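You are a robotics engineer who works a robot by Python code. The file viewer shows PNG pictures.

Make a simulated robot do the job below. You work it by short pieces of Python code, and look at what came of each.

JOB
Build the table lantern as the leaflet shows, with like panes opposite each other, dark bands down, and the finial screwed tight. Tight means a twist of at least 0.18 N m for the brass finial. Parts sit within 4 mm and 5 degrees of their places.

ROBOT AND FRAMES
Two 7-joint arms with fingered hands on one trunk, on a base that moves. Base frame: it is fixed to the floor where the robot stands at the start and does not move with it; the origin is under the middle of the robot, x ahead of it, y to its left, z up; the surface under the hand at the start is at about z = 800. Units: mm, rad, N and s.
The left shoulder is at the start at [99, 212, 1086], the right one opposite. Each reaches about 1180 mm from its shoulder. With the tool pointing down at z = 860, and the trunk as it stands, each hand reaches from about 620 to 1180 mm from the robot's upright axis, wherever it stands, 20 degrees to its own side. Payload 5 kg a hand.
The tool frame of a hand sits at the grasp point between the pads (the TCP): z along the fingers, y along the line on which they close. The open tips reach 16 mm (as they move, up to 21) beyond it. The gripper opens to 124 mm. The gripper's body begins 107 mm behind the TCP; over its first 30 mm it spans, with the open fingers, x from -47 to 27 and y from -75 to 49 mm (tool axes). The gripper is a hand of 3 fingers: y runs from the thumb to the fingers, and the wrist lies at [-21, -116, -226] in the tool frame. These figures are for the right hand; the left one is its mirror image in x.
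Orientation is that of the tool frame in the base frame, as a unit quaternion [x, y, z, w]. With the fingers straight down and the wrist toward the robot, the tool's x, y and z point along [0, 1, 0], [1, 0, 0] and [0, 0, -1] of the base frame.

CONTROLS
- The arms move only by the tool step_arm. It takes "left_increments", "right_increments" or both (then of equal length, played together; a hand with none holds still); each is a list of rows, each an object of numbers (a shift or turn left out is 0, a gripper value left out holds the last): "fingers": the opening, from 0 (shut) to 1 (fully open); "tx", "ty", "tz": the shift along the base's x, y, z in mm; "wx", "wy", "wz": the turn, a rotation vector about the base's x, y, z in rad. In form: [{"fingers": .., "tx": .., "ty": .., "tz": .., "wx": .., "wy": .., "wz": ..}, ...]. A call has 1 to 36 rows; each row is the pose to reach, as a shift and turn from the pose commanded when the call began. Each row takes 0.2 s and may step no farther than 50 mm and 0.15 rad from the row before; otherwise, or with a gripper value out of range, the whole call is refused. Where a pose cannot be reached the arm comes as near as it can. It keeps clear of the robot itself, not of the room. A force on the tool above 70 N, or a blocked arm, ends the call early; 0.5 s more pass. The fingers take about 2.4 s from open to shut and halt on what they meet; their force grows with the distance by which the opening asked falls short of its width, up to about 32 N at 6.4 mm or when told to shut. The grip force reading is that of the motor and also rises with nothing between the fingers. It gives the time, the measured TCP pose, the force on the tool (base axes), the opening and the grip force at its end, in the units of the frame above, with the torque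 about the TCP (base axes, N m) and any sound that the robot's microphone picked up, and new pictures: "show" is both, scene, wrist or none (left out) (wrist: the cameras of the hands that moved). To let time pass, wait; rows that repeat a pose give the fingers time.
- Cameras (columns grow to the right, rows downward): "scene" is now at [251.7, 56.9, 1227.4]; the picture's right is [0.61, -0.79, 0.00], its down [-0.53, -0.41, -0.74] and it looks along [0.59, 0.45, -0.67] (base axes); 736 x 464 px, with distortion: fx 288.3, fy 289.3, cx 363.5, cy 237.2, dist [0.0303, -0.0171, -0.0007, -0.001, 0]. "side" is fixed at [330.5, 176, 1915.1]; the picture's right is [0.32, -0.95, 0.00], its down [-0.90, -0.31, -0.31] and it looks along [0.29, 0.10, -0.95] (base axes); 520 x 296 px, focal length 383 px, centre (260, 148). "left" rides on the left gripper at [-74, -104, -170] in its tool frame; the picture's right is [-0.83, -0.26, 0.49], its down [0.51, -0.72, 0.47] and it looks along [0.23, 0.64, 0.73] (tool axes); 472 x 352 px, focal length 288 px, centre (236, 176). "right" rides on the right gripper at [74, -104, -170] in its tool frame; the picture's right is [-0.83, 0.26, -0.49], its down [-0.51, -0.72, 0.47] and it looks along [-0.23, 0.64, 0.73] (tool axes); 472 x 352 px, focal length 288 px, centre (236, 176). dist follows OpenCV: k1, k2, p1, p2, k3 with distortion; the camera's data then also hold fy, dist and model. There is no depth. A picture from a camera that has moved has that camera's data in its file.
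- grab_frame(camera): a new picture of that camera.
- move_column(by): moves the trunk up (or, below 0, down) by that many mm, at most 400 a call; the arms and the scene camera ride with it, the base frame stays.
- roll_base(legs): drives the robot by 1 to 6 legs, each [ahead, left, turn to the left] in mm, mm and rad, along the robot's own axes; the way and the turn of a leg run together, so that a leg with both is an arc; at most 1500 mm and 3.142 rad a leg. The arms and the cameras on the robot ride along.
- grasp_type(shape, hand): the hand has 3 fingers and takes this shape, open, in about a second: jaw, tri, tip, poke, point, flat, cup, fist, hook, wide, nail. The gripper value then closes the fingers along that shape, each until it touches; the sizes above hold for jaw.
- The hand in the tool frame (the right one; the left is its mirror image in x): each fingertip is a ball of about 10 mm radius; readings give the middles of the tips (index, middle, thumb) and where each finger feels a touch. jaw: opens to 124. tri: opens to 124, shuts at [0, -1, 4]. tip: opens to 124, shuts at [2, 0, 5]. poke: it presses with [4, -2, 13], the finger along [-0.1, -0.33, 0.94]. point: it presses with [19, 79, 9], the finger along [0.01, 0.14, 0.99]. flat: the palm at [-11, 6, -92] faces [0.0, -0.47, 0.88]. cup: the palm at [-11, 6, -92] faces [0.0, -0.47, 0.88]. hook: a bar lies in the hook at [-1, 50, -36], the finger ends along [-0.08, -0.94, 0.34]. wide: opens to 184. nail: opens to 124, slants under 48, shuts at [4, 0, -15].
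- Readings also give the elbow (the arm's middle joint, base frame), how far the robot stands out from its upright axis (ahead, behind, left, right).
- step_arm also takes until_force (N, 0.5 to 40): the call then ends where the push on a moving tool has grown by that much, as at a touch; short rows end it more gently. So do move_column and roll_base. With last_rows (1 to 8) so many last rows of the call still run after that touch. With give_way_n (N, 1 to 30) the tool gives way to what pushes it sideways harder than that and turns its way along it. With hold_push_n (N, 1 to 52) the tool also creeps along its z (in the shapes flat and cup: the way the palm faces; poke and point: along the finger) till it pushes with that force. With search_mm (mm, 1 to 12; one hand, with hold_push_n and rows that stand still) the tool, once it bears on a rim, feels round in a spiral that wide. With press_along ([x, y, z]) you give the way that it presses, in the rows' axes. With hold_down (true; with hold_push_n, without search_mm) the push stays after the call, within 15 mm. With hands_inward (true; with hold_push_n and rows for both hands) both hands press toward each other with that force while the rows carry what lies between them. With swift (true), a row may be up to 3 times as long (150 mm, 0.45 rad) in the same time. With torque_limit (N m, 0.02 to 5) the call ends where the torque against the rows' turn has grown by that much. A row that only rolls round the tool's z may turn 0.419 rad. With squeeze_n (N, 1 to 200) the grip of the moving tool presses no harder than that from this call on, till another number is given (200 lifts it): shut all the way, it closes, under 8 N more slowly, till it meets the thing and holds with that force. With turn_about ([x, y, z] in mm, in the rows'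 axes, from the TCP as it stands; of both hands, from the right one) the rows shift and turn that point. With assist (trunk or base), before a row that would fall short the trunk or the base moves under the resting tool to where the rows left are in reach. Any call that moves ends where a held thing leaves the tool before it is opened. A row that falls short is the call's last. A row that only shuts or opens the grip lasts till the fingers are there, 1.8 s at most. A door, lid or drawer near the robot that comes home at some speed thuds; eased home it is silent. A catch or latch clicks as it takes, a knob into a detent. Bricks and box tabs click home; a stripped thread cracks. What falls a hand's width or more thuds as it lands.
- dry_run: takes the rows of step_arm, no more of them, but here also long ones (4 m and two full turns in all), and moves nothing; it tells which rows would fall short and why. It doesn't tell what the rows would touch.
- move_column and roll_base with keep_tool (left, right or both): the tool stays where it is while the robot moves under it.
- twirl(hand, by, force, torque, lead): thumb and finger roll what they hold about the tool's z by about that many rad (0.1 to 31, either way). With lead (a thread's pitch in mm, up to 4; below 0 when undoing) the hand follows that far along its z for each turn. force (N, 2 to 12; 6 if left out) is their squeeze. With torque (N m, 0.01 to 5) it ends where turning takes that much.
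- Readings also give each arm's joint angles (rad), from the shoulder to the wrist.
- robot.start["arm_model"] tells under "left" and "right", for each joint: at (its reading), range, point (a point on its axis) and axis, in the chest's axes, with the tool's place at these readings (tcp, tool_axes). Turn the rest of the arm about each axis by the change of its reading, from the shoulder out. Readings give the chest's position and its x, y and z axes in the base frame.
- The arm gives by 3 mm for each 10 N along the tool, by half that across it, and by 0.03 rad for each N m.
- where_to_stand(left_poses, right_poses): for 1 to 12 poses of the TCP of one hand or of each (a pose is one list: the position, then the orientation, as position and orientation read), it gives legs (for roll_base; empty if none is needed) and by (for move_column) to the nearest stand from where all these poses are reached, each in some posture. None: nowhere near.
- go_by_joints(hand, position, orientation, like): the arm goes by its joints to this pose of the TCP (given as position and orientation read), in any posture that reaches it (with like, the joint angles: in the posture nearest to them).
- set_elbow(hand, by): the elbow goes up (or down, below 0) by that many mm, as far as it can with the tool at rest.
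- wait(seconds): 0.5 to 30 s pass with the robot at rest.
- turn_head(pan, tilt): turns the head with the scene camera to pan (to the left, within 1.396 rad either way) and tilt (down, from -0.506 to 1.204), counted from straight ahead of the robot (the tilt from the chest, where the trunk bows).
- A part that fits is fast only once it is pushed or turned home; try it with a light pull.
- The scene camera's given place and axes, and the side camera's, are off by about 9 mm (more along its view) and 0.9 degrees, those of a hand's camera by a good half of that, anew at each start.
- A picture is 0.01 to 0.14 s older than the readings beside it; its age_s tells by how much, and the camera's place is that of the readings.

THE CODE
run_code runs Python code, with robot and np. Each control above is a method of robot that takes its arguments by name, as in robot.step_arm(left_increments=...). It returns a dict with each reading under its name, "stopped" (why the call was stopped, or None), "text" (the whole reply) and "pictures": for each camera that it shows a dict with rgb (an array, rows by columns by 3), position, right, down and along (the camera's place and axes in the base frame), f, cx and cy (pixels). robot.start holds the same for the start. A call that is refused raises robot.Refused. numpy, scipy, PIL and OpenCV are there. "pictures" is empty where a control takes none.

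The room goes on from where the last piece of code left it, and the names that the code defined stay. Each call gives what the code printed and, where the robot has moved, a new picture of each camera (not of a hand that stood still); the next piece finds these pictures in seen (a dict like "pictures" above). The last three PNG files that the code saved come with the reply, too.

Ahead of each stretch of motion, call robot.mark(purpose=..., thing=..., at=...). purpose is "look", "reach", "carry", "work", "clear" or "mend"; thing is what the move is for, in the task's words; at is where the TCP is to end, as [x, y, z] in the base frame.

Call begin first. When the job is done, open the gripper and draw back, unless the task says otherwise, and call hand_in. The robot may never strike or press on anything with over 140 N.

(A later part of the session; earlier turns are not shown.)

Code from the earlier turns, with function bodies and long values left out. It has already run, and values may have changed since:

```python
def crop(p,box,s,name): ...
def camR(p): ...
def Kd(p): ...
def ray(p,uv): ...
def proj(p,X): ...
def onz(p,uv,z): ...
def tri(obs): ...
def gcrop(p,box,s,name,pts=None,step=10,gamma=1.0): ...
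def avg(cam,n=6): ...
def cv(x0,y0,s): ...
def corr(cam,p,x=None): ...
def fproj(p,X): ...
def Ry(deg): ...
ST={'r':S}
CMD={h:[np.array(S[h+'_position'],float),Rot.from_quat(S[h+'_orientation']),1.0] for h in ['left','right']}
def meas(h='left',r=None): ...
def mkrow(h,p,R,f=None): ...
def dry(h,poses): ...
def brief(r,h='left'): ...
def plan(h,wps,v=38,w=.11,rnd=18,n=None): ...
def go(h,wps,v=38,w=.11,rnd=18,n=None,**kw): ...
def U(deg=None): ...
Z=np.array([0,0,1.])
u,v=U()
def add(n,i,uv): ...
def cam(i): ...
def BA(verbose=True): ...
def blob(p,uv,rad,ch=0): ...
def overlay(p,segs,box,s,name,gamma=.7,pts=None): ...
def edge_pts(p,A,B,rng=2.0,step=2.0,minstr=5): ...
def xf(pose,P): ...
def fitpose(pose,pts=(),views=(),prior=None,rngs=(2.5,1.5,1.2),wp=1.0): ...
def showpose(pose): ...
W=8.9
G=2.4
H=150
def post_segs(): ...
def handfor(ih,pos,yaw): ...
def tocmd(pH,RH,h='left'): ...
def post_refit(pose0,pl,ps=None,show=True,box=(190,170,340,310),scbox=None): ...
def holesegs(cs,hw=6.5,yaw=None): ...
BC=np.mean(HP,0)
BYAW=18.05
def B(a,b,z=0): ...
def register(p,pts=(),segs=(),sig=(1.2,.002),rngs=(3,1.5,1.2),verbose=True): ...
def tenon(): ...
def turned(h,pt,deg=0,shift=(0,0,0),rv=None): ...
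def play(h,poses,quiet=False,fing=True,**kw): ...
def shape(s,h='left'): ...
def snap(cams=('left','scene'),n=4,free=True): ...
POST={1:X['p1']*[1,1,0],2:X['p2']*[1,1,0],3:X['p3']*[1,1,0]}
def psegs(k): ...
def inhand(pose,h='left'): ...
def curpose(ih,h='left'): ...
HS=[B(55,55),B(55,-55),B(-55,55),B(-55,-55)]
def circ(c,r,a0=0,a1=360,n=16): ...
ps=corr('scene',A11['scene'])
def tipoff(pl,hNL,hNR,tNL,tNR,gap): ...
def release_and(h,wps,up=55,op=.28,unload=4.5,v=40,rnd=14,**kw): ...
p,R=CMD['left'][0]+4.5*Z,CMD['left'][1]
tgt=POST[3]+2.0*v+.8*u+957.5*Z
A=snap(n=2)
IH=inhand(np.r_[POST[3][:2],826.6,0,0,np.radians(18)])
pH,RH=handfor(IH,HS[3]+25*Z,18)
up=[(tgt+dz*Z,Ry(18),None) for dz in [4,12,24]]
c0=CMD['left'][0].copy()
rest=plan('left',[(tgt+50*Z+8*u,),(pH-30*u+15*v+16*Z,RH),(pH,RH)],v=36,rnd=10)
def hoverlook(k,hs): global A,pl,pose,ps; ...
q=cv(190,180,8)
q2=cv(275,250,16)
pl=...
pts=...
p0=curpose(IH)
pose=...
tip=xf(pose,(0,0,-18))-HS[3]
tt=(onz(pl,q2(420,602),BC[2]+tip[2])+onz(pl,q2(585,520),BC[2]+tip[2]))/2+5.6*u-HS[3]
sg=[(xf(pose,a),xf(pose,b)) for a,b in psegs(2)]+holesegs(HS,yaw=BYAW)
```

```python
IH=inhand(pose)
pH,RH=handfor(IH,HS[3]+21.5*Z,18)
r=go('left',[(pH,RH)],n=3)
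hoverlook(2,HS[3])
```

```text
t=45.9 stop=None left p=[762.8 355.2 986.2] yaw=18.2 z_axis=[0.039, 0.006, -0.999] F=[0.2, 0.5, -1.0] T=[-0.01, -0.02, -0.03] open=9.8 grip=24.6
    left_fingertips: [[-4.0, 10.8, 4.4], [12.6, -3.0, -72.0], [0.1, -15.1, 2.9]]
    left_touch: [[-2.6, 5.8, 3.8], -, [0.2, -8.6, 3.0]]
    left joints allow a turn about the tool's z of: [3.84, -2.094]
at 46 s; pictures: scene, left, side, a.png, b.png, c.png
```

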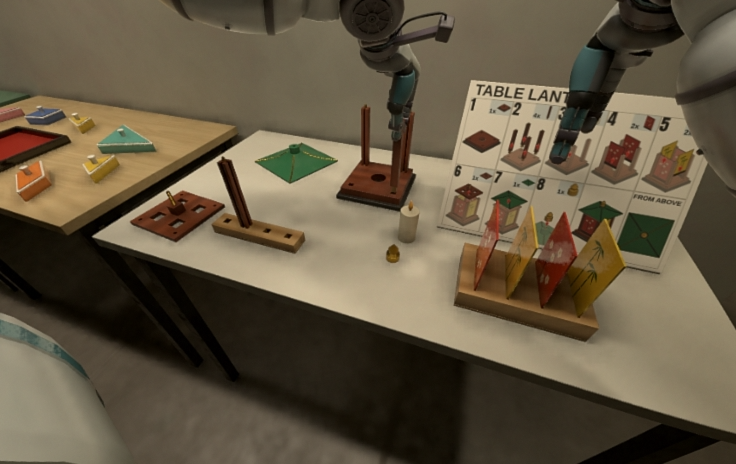

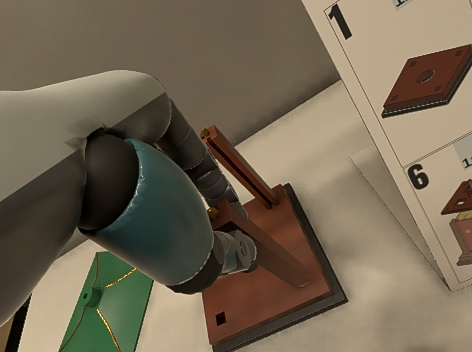

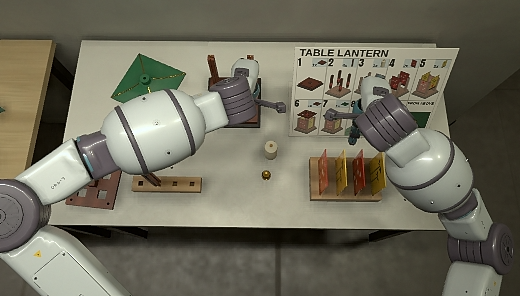

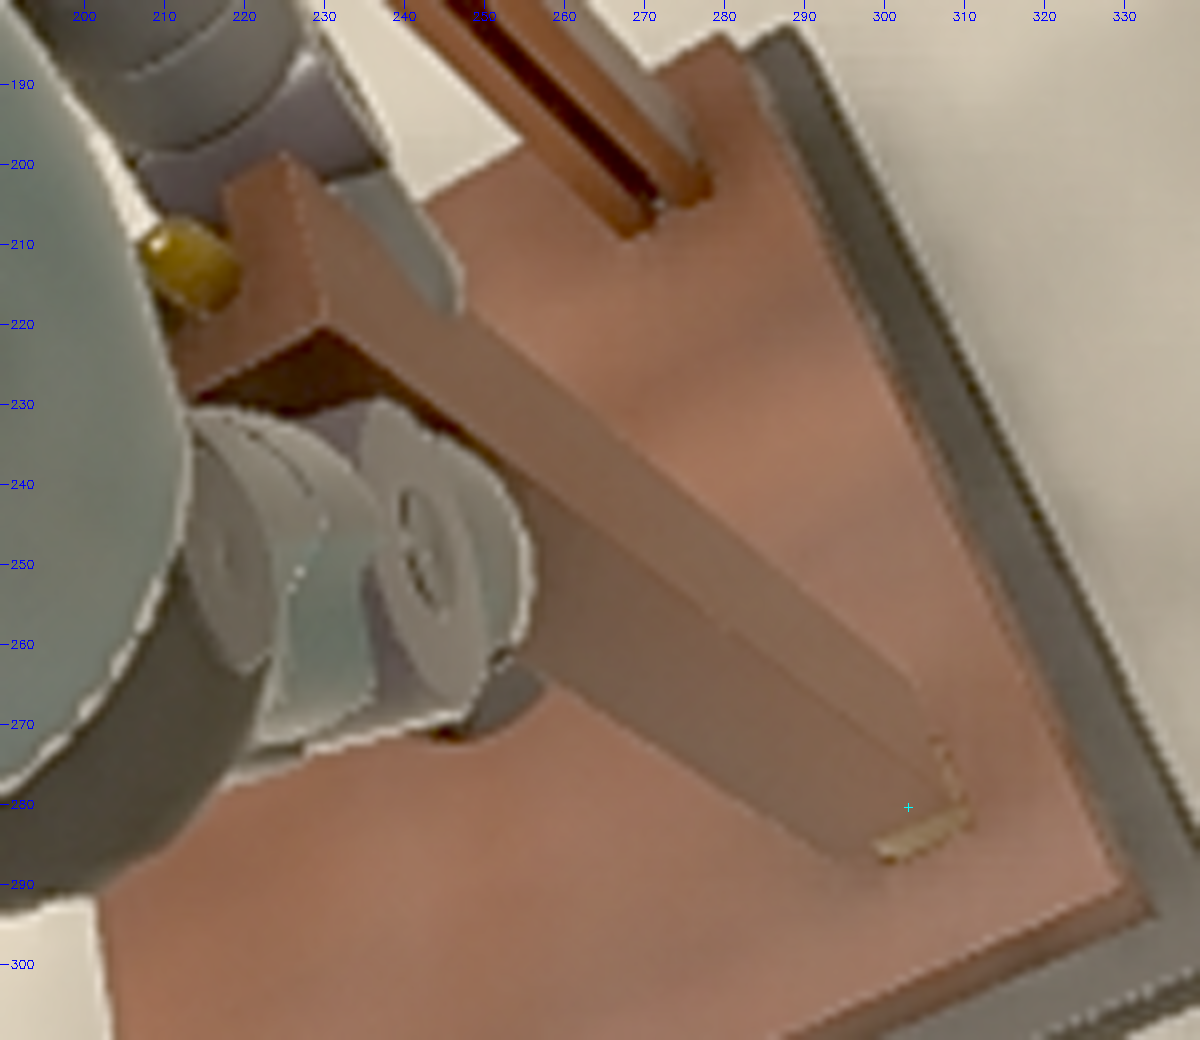

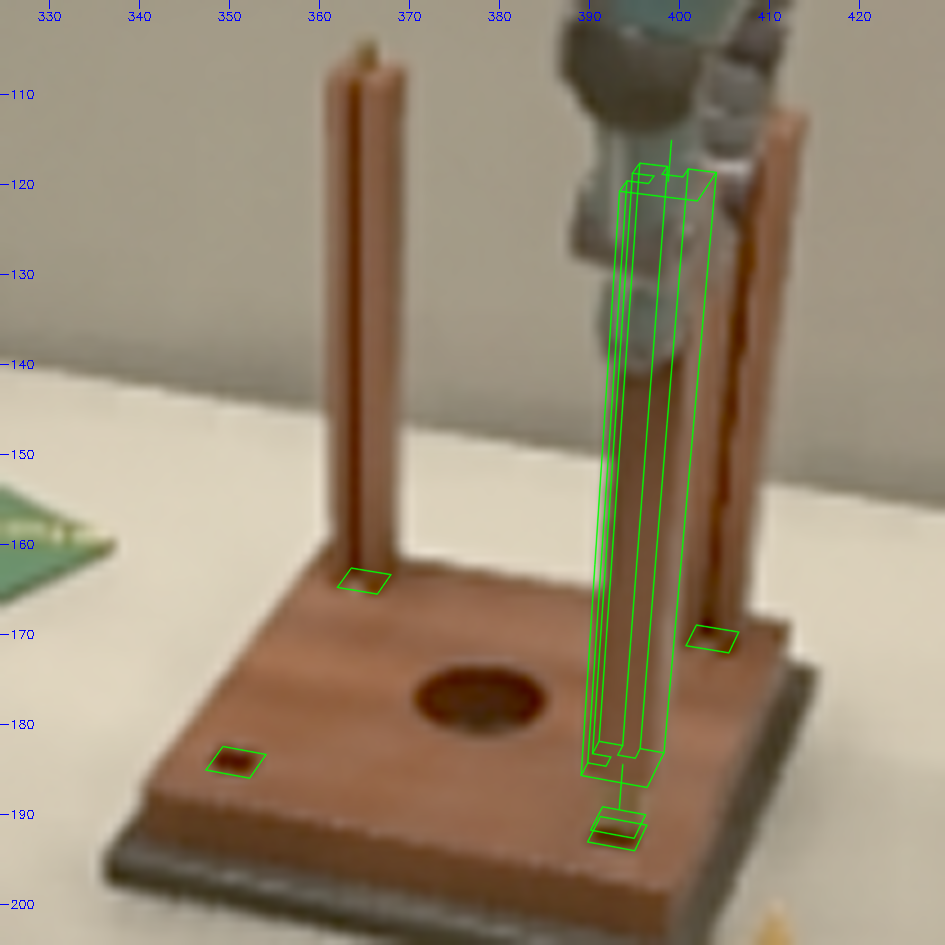

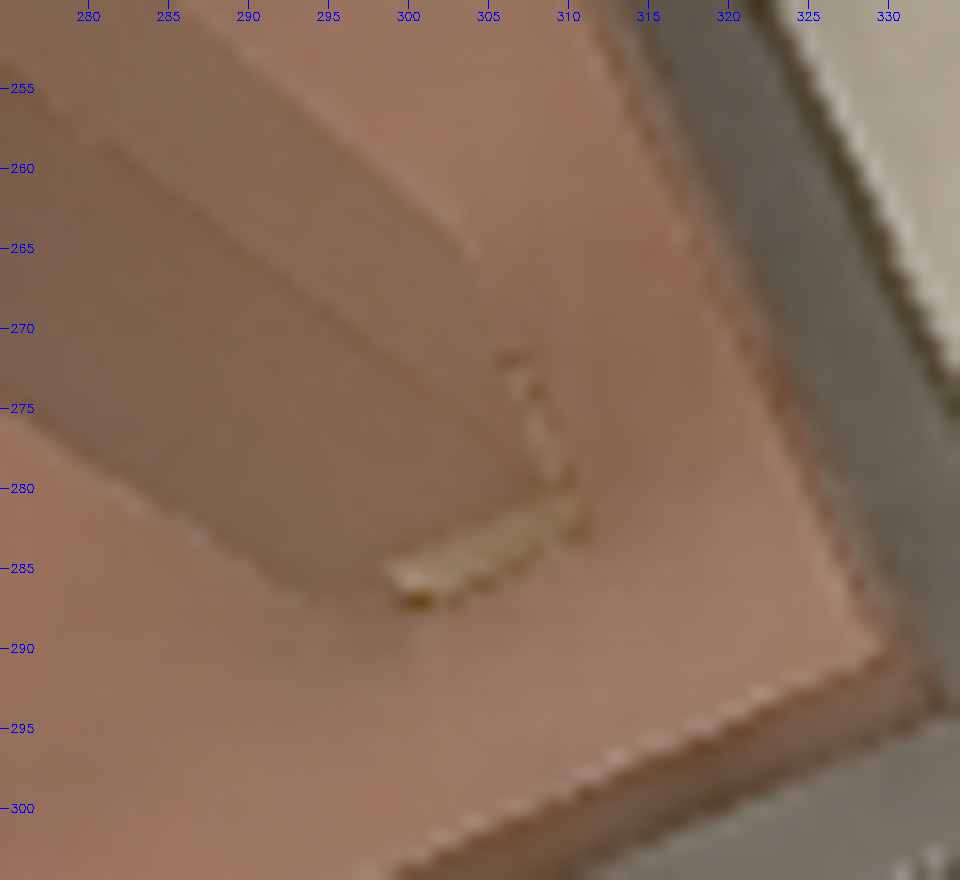

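```python
p1=CMD['left'][0]+1.1*u+1.1*v; R1=CMD['left'][1]
poses=[(p1-dz*Z,R1,None) for dz in [0,1.5,4,7,11,15,19,22,24,26,28]]
r=play('left',poses,fing=False,until_force=10)
print(p1,CMD['left'][0])
A=snap(n=2,free=False)
gcrop(A['left'],(190,180,340,310),6,'a.png',gamma=.55)
dry('left',[(p1+60*Z,R1),(POST[2]+1040*Z,Ry(-72)),(POST[2]+957*Z,Ry(-72)),(POST[2]+1000*Z,Ry(-72)),(HS[2]+157*Z,Ry(18))])
```

```text
t=47.9 stop=stopped in row 7 (left hand): the force on the tool changed by as much as was asked; the commanded pose now lies on the row's line, as far along as the tool got left p=[762.4 358.2 980.1] yaw=18.2 z_axis=[0.044, 0.003, -0.999] F=[-0.1, -0.5, 2.0] T=[0.03, -0.02, 0.0] open=9.7 grip=25.3
    left_fingertips: [[-3.0, 13.3, 5.2], [12.6, -3.0, -72.0], [-8.3, -16.5, 2.8]]
    left_touch: [[-3.7, 9.3, 4.7], -, [-5.8, -8.3, 4.3]]
    left joints allow a turn about the tool's z of: [3.84, -2.094]
    stopped in row 7 (left hand): the force on the tool changed by as much as was asked; the commanded pose now lies on the row's line, as far along as the tool got
[762.78 356.6  988.17] [762.78 356.6  980.17]
every row is in reach
left fingertips at the last pose, as now bent (base frame): [[743.0, 466.0, 986.0], [722.0, 476.0, 1062.0], [715.0, 452.0, 988.0]]
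at 48 s; pictures: scene, left, side, a.png
```

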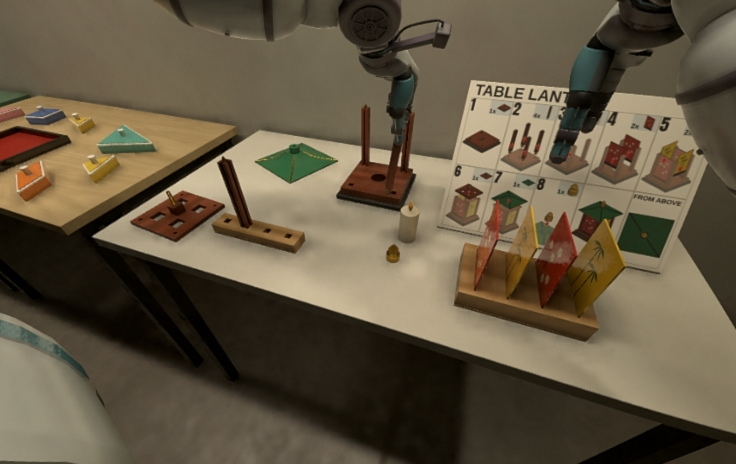

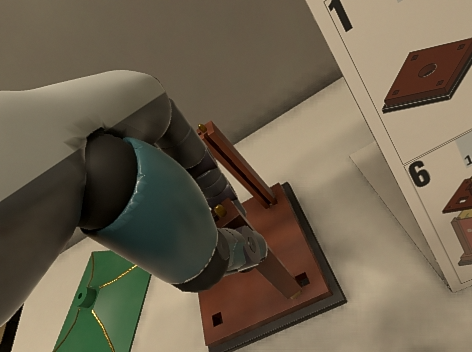

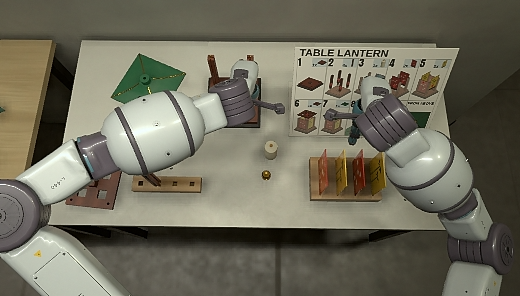

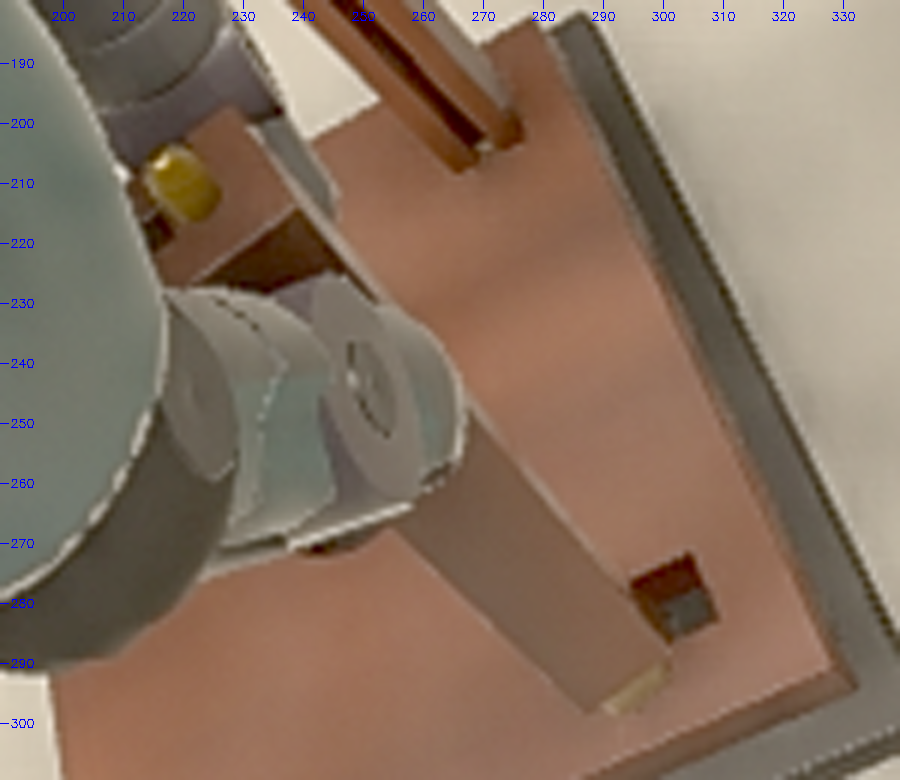

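```python
robot.mark(purpose='mend',thing='third post',at=(p1+1*Z).tolist())
r=go('left',[(p1+1*Z,R1)],n=3)
hoverlook(2,HS[3]); gcrop(A['left'],(270,260,330,315),16,'c.png',gamma=.55,step=5)
```

```text
t=48.9 stop=None left p=[762.1 357.  988.1] yaw=18.2 z_axis=[0.044, 0.003, -0.999] F=[1.0, -0.5, -0.6] T=[0.04, 0.03, 0.03] open=9.9 grip=24.8
    left_fingertips: [[-4.9, 14.1, 5.6], [12.6, -3.0, -72.0], [-0.7, -15.8, 2.9]]
    left_touch: [[-5.1, 9.5, 5.0], -, [-2.5, -8.6, 3.7]]
    left joints allow a turn about the tool's z of: [3.84, -2.094]
at 49 s; pictures: scene, left, side, a.png, b.png, c.png
```

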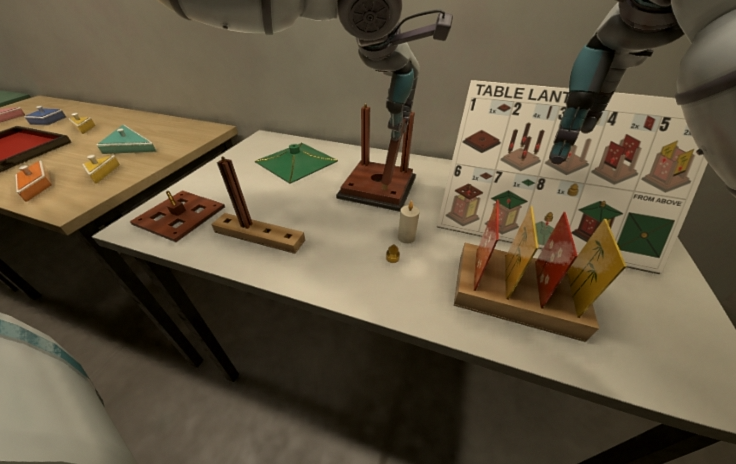

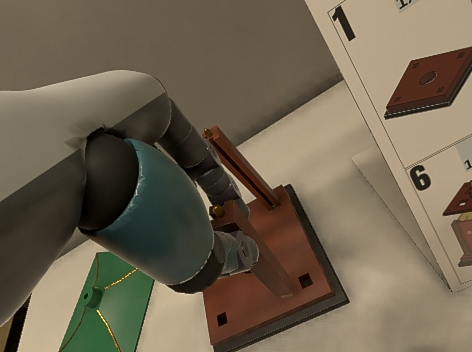

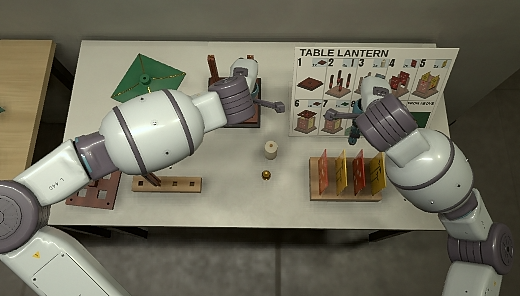

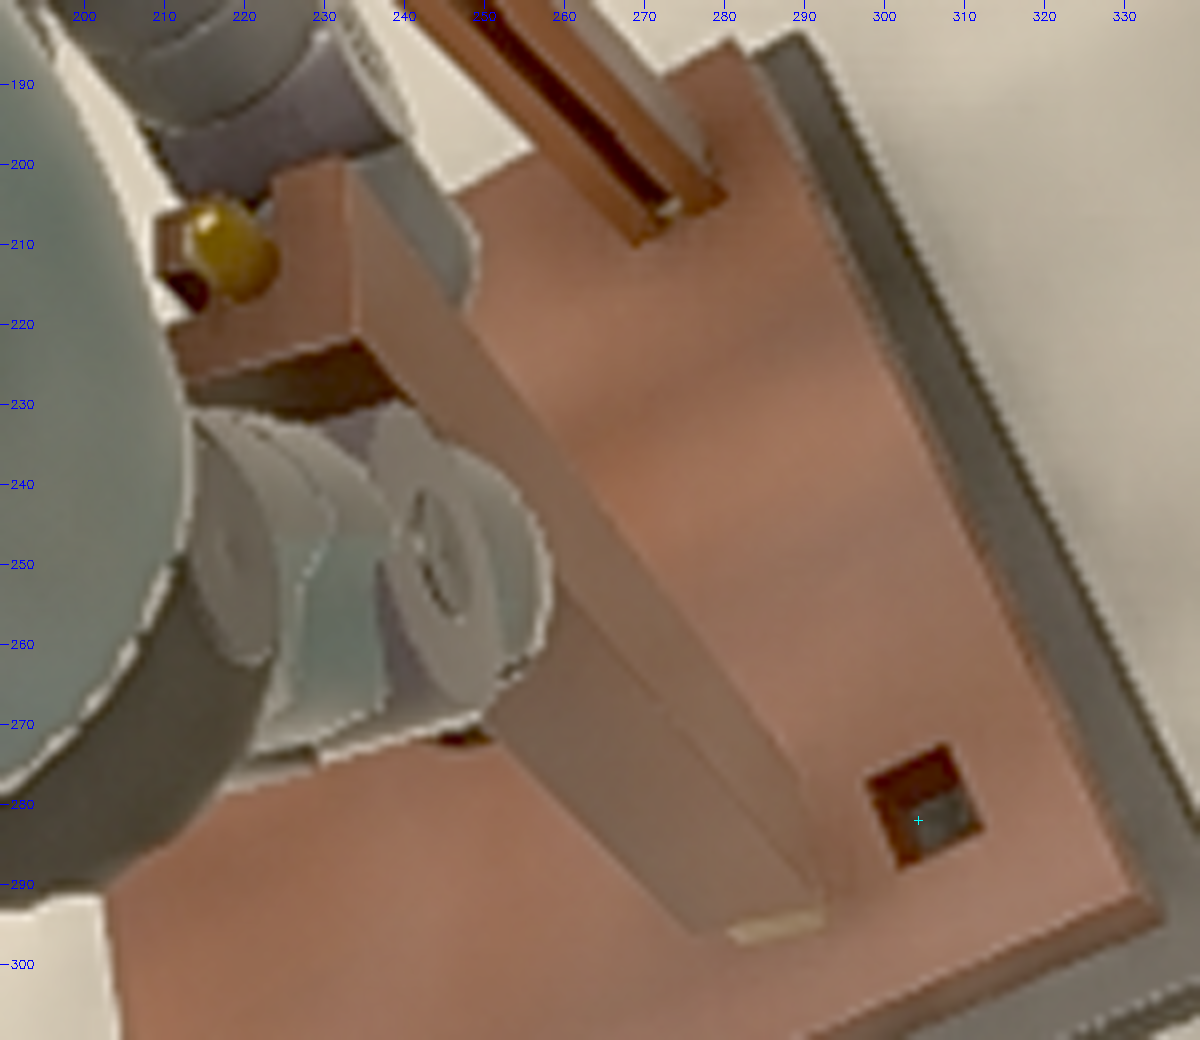

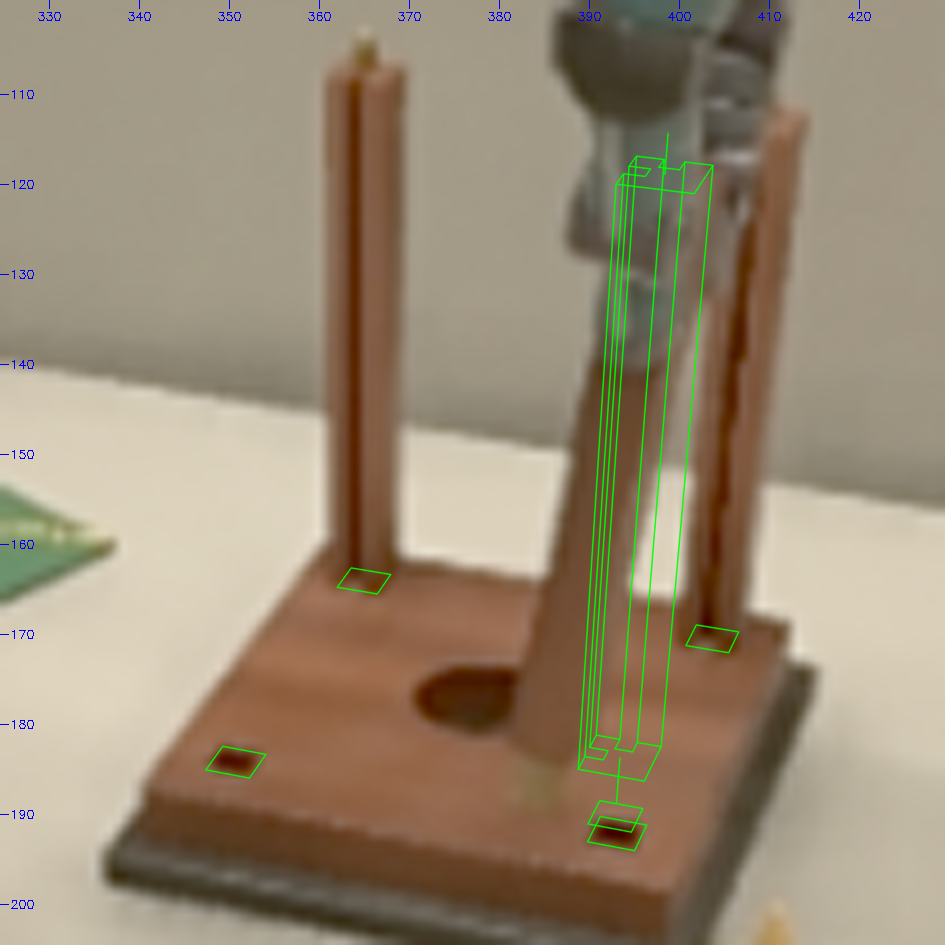

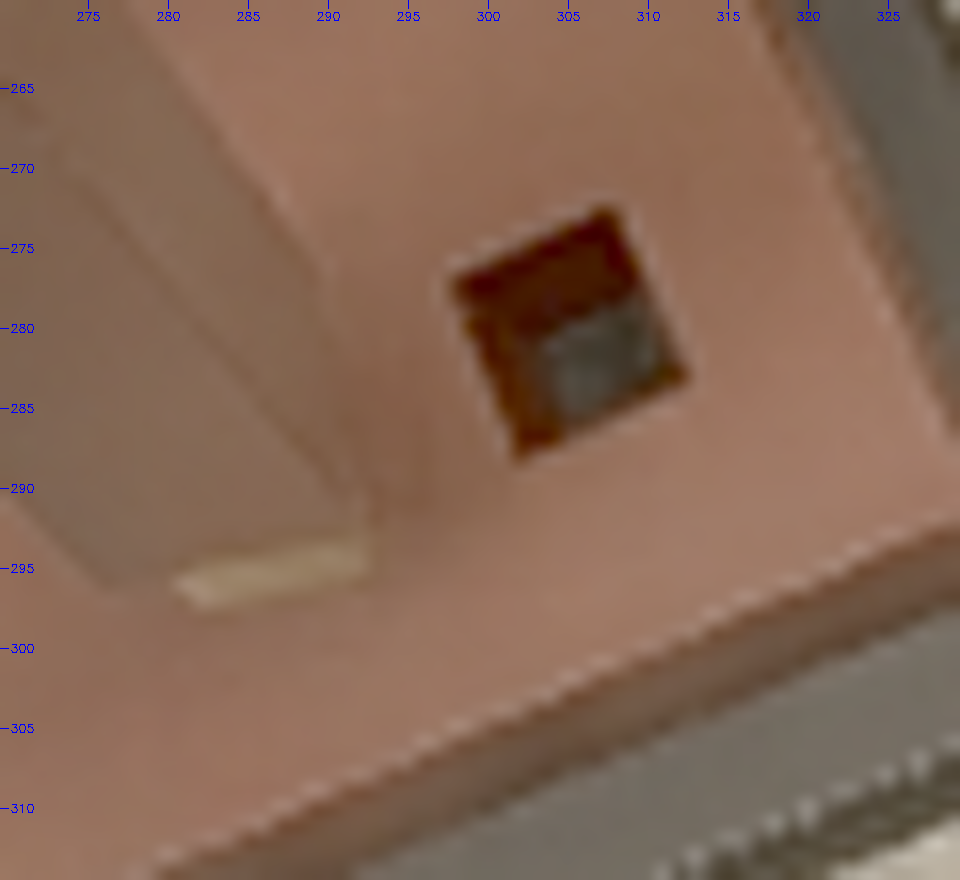

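```python
q=cv(190,180,8); q2=cv(270,260,16)
pl=register(corr('left',A['left']),[(B(-48.5,-61.5),q2(612,200)),(B(-61.5,-61.5),q2(692,380)),(B(-61.5,-48.5),q2(520,464)),(B(-48.5,-48.5),q2(447,283)),(B(-75.5,-75.2),q(1133,893)),(HS[2],blob(A['left'],proj(pl,HS[2]),10))])
for dz in [14,16,18,20,22]: print(dz,(proj(pl,B(-48.5,-48.5,-dz))-[270,260]+.5)*16)
pts=[(pl,(W,-W,H),q(345,155)),(pl,(-W,-W,H),q(358,335)),(pl,(W,-G,H),q(272,176)),(pl,(W,W,H),q(152,216)),(pl,(-W,W,0),q2(108,592)),(pl,(-W,-W,0),q2(362,532))]
p0=curpose(IH); p0[2]+=3
pose=fitpose(p0,pts,prior=lambda x:(x[2]-p0[2])*.3)
pose=fitpose(pose,pts,[(pl,[((W,-W,5),(W,-W,105)),((-W,-W,5),(-W,-W,80)),((-W,W,5),(-W,W,55)),((-W,-W,H),(-W,4,H))])],prior=lambda x:(x[2]-p0[2])*.3); showpose(pose)
for L in [14,16,18,20]: print(L,(proj(pl,[xf(pose,(-6,6,-L)),xf(pose,(-6,-6,-L))])-[270,260]+.5).ravel()*16)
sg=[(xf(pose,a),xf(pose,b)) for a,b in psegs(2)]+holesegs(HS,yaw=BYAW)
overlay(pl,sg,(190,180,340,330),7,'a.png',gamma=.55); overlay(ps,sg,(365,120,430,205),10,'b.png',gamma=.55)
```

```text
register [-0.53  1.93  0.6 ] [ 0.61  0.08 -0.91] rms 0.22
14 [516.62 332.2 ]
16 [526.18 339.22]
18 [535.65 346.17]
20 [545.05 353.07]
22 [554.37 359.91]
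fit rms 0.24 n 13
fit rms 0.18 n 75
origin [753.76 375.63 859.8 ] yaw 9.6 axis (deg) [ 3.82 -7.35]
14 [192.12 598.51 368.14 559.43]
16 [200.3  607.22 375.56 568.4 ]
18 [208.4  615.85 382.92 577.3 ]
20 [216.43 624.4  390.21 586.11]
at 49 s; pictures: a.png, b.png
```

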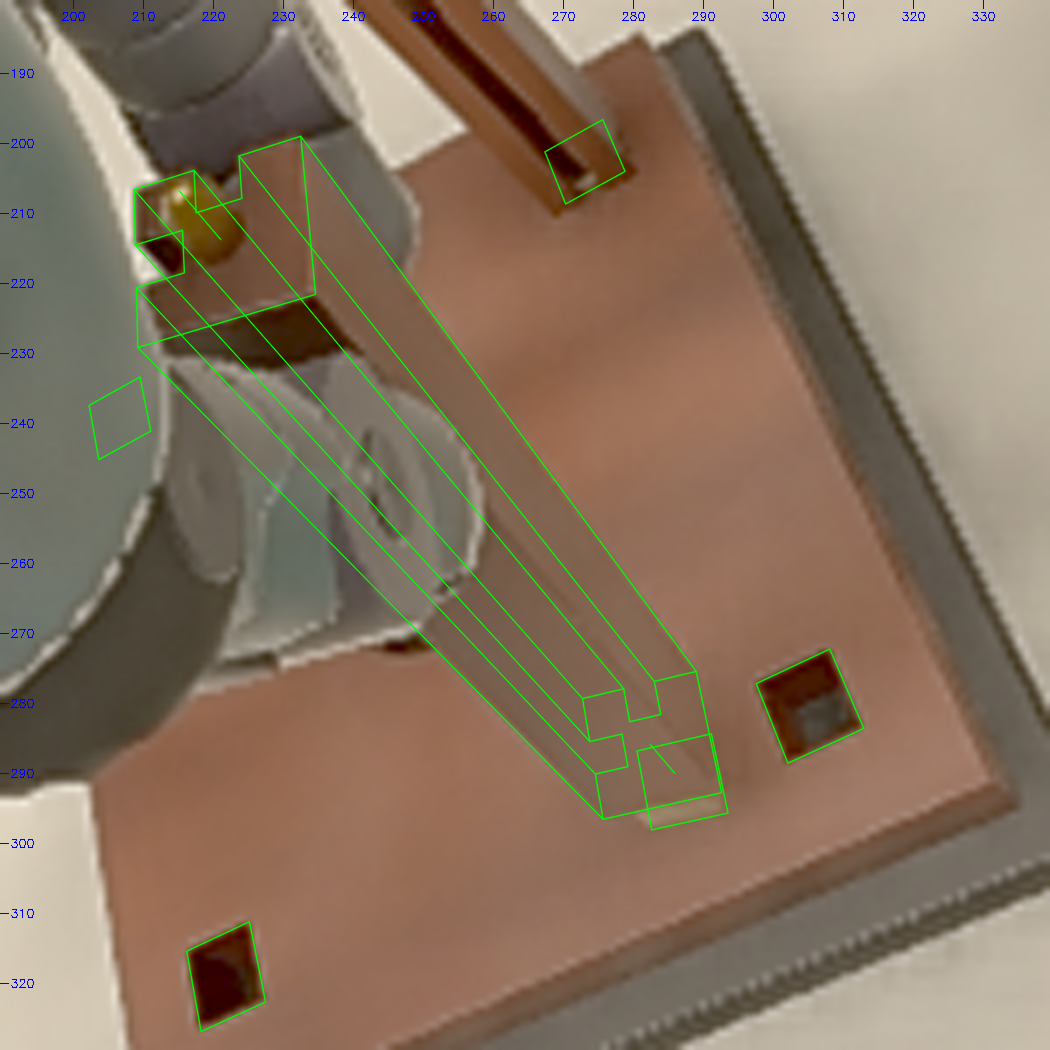

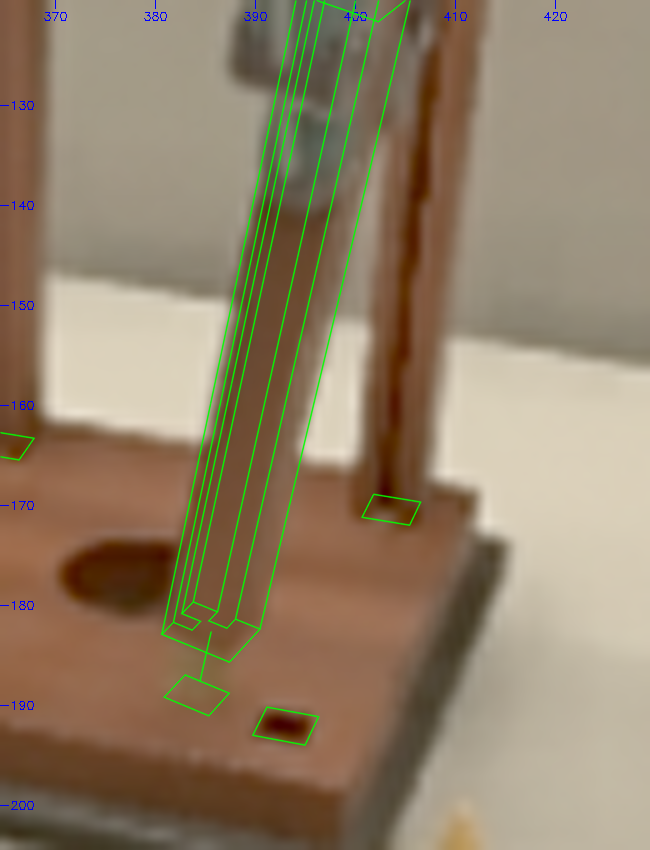

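```python
IH=inhand(pose)
pH,RH=handfor(IH,HS[3]+21.5*Z,18)
r=go('left',[(pH,RH)],n=5)
hoverlook(2,HS[3]); gcrop(A['left'],(260,265,320,320),16,'c.png',gamma=.55,step=5)
```

```text
t=50.2 stop=None left p=[763.9 357.7 987.2] yaw=27.3 z_axis=[0.127, -0.099, -0.987] F=[0.2, 1.2, -0.7] T=[-0.01, -0.01, 0.01] open=9.8 grip=25.3
    left_fingertips: [[-5.4, 14.4, 6.0], [12.6, -3.0, -72.0], [-0.4, -16.7, 3.3]]
    left_touch: [[-4.7, 8.6, 5.2], -, [-3.6, -8.9, 3.9]]
    left joints allow a turn about the tool's z of: [4.014, -2.094]
at 50 s; pictures: scene, left, side, a.png, b.png, c.png
```

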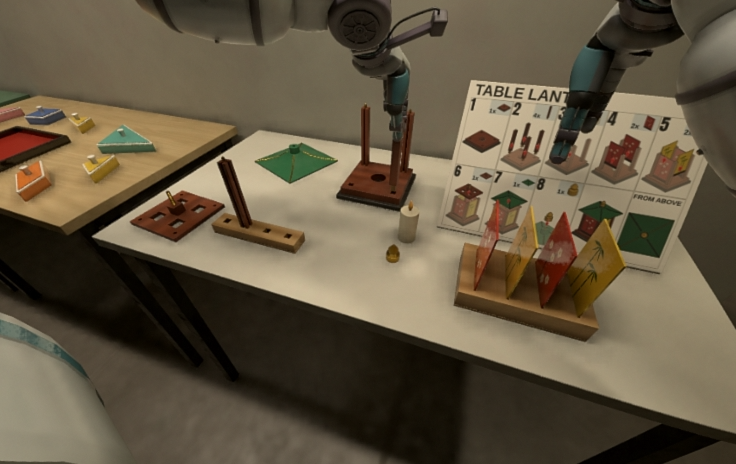

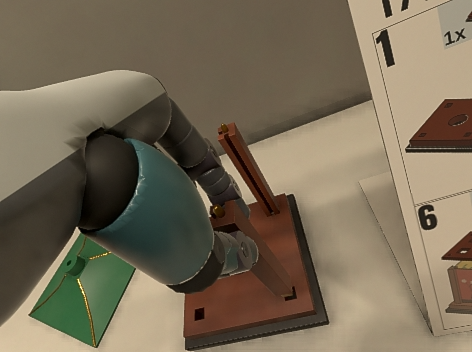

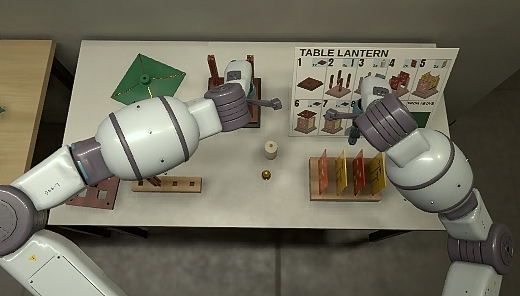

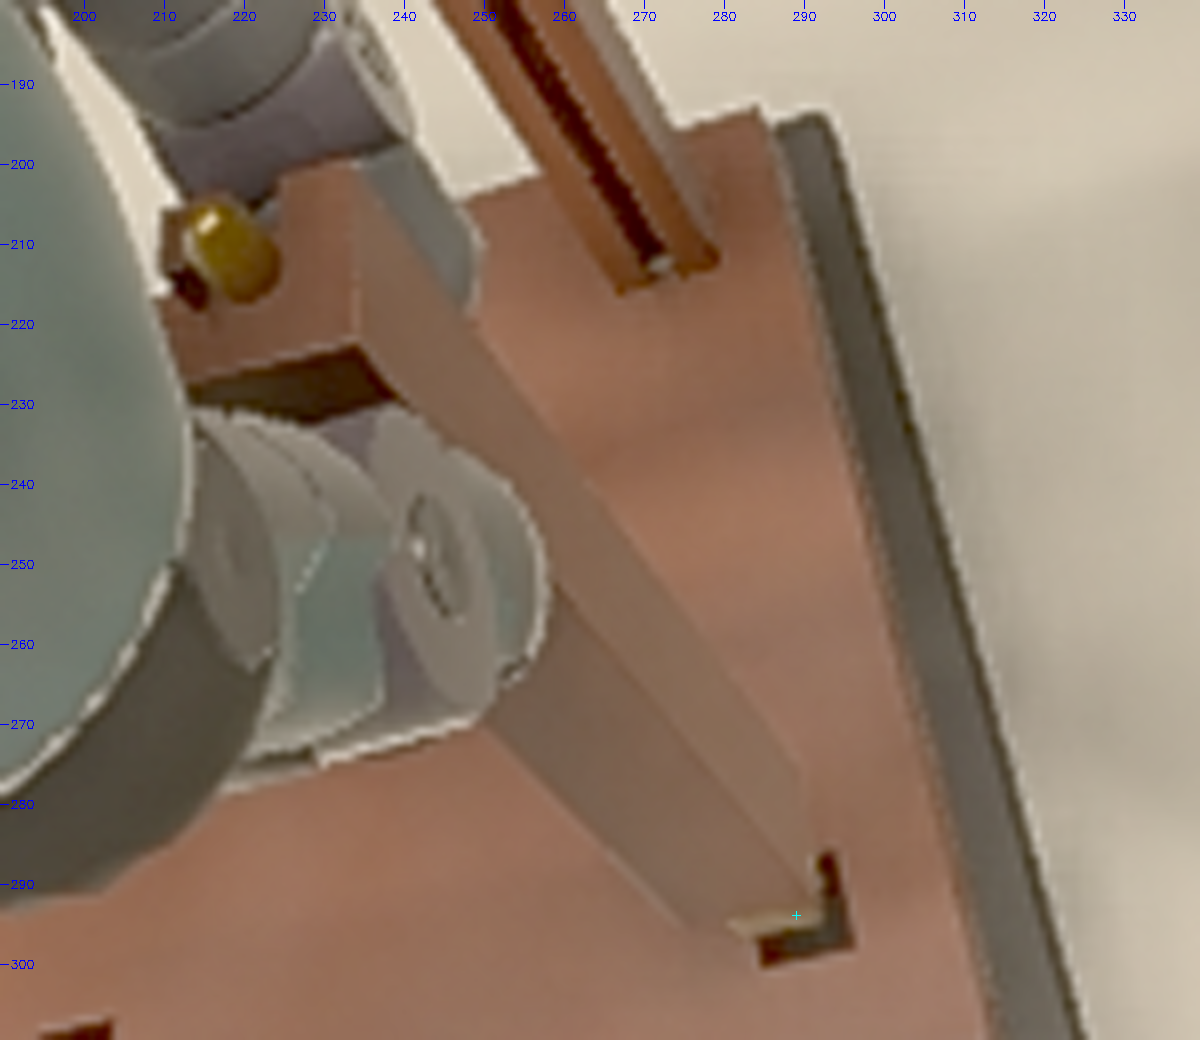

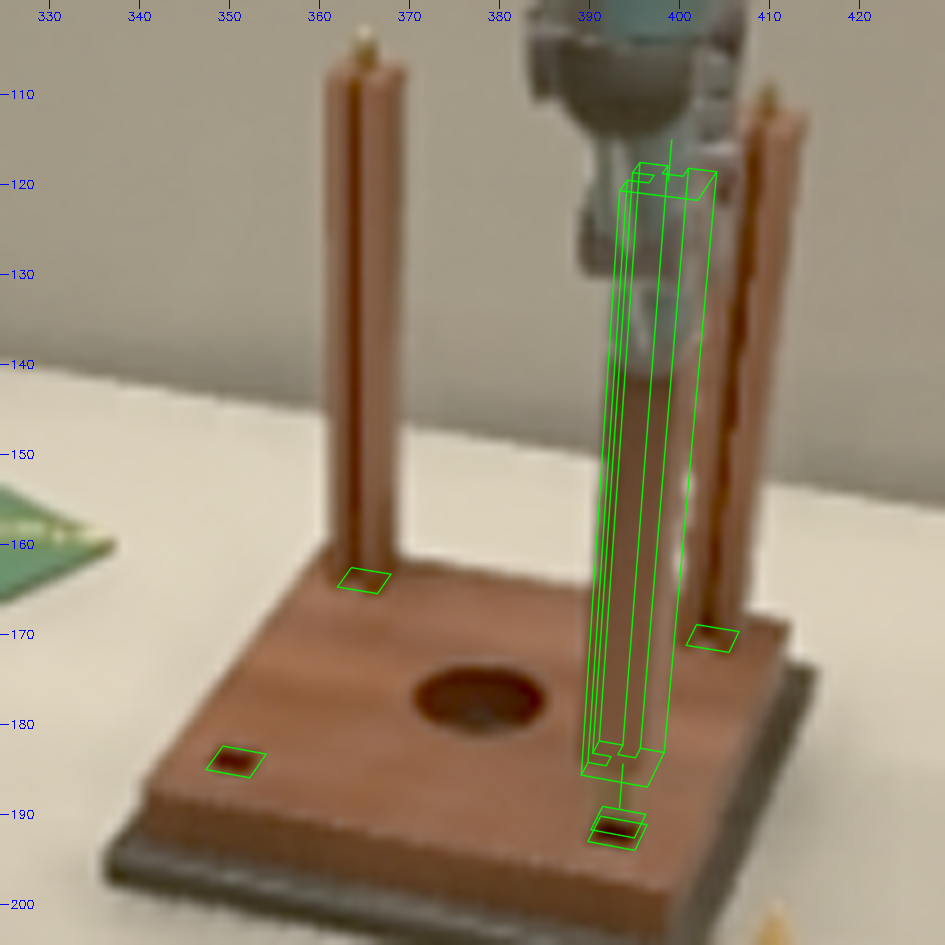

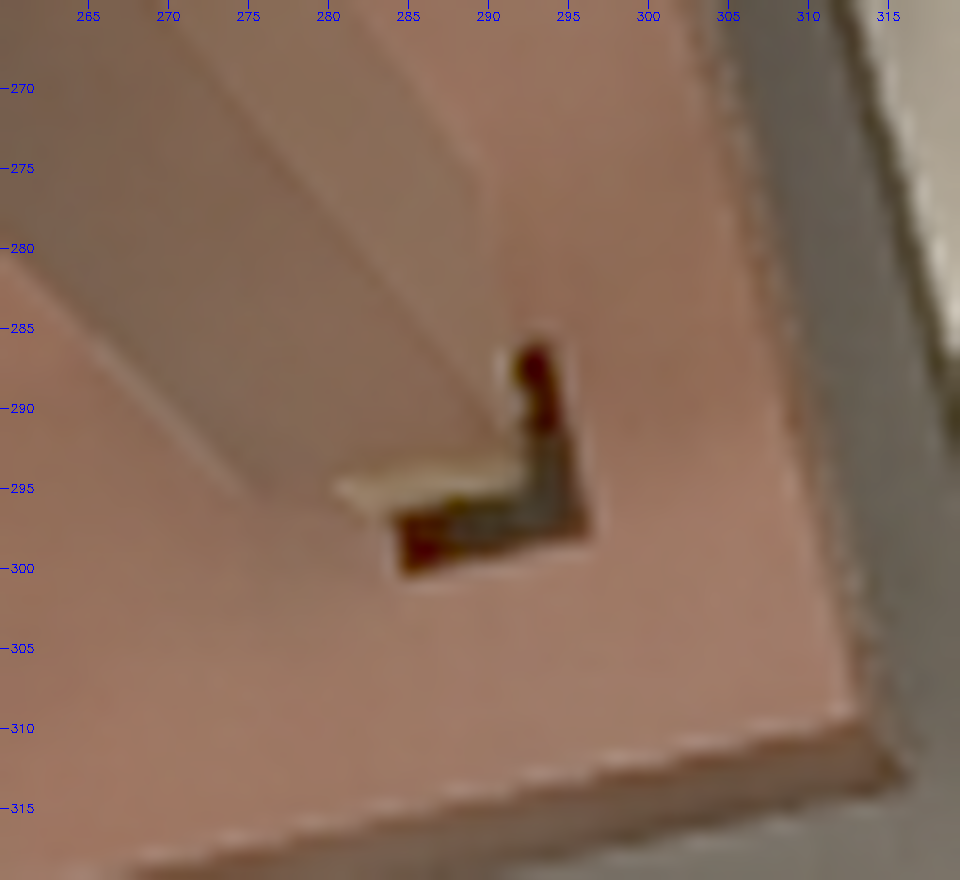

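```python
q2=cv(260,265,16)
e=tipoff(pl,q2(402,580),q2(596,540),q2(360,518),q2(535,488),4.5)
p1,R1=turned('left',HS[3],1.5,-e)
poses=[(p1-dz*Z,R1,None) for dz in [0,1,2.5,4,5.5,7,9,12]]
r=play('left',poses,fing=False,until_force=2)
print(p1,CMD['left'][0])
A=snap(n=3,free=False); gcrop(A['left'],(260,265,320,320),16,'c.png',gamma=.55,step=5)
```

```text
widths 13.405504364748534 12.017159862872568 tip-hole u,v 2.121409200978609 1.7481517159730955 hole vs model [np.float64(-54.453233610285594), np.float64(-55.63284354458529)]
t=52.2 stop=stopped in row 8 (left hand): the force on the tool changed by as much as was asked; the commanded pose now lies on the row's line, as far along as the tool got left p=[762.3 355.2 980.4] yaw=28.9 z_axis=[0.13, -0.093, -0.987] F=[-0.4, -1.0, -0.4] T=[-0.01, 0.01, -0.01] open=10.4 grip=25.4
    left_fingertips: [[-5.4, 14.4, 6.0], [12.6, -3.0, -72.0], [-3.3, -17.1, 2.7]]
    left_touch: [[-5.4, 8.7, 4.8], -, [-3.4, -10.1, 4.3]]
    left joints allow a turn about the tool's z of: [4.014, -1.92]
    stopped in row 8 (left hand): the force on the tool changed by as much as was asked; the commanded pose now lies on the row's line, as far along as the tool got
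[763.01 354.7  987.31] [763.01 354.7  980.38]
at 52 s; pictures: scene, left, side, c.png
```

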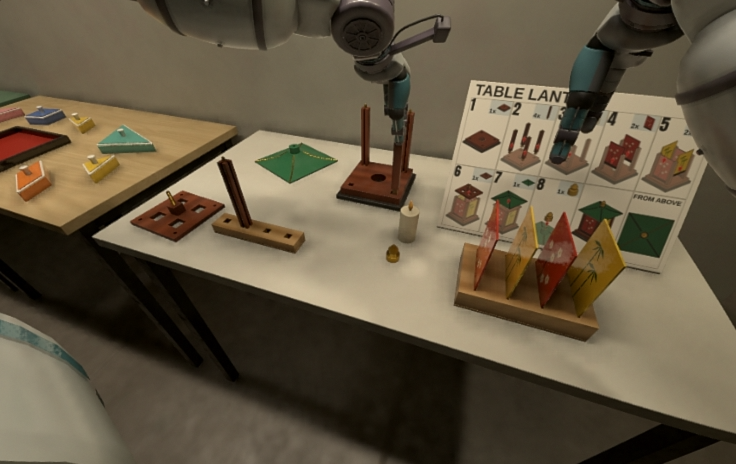

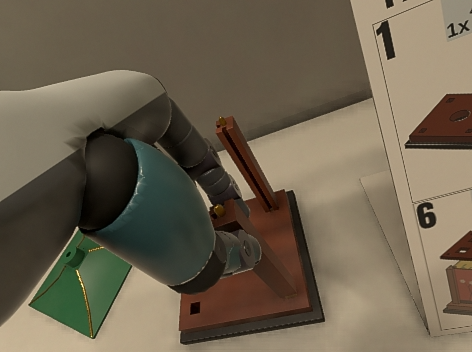

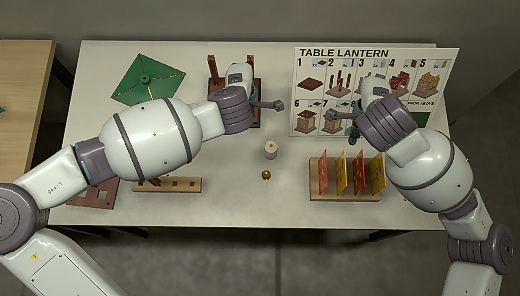

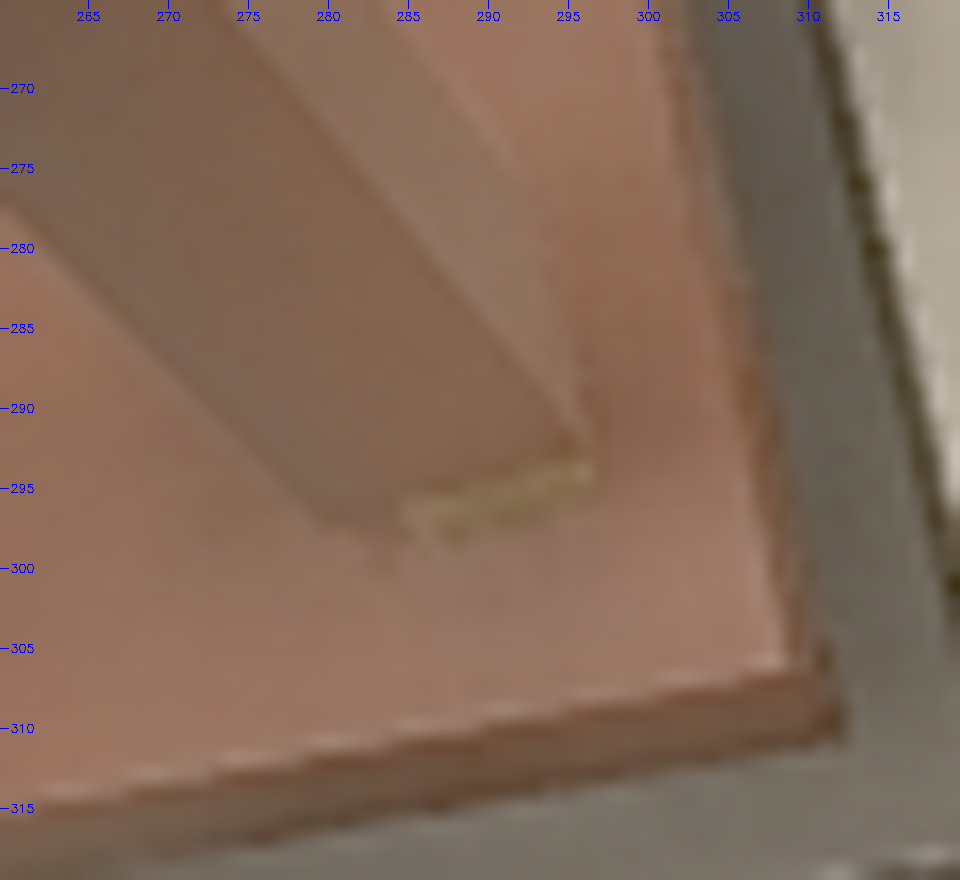

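```python
gcrop(A['left'],(190,180,340,330),7,'a.png',gamma=.55)
gcrop(A['scene'],(365,120,430,205),10,'b.png',gamma=.55)
print(ST['r']['left_joint angles'])
```

```text
[-0.079, 2.082, 0.74, 2.026, 1.183, -1.112, 1.555]
at 52 s; pictures: a.png, b.png
```

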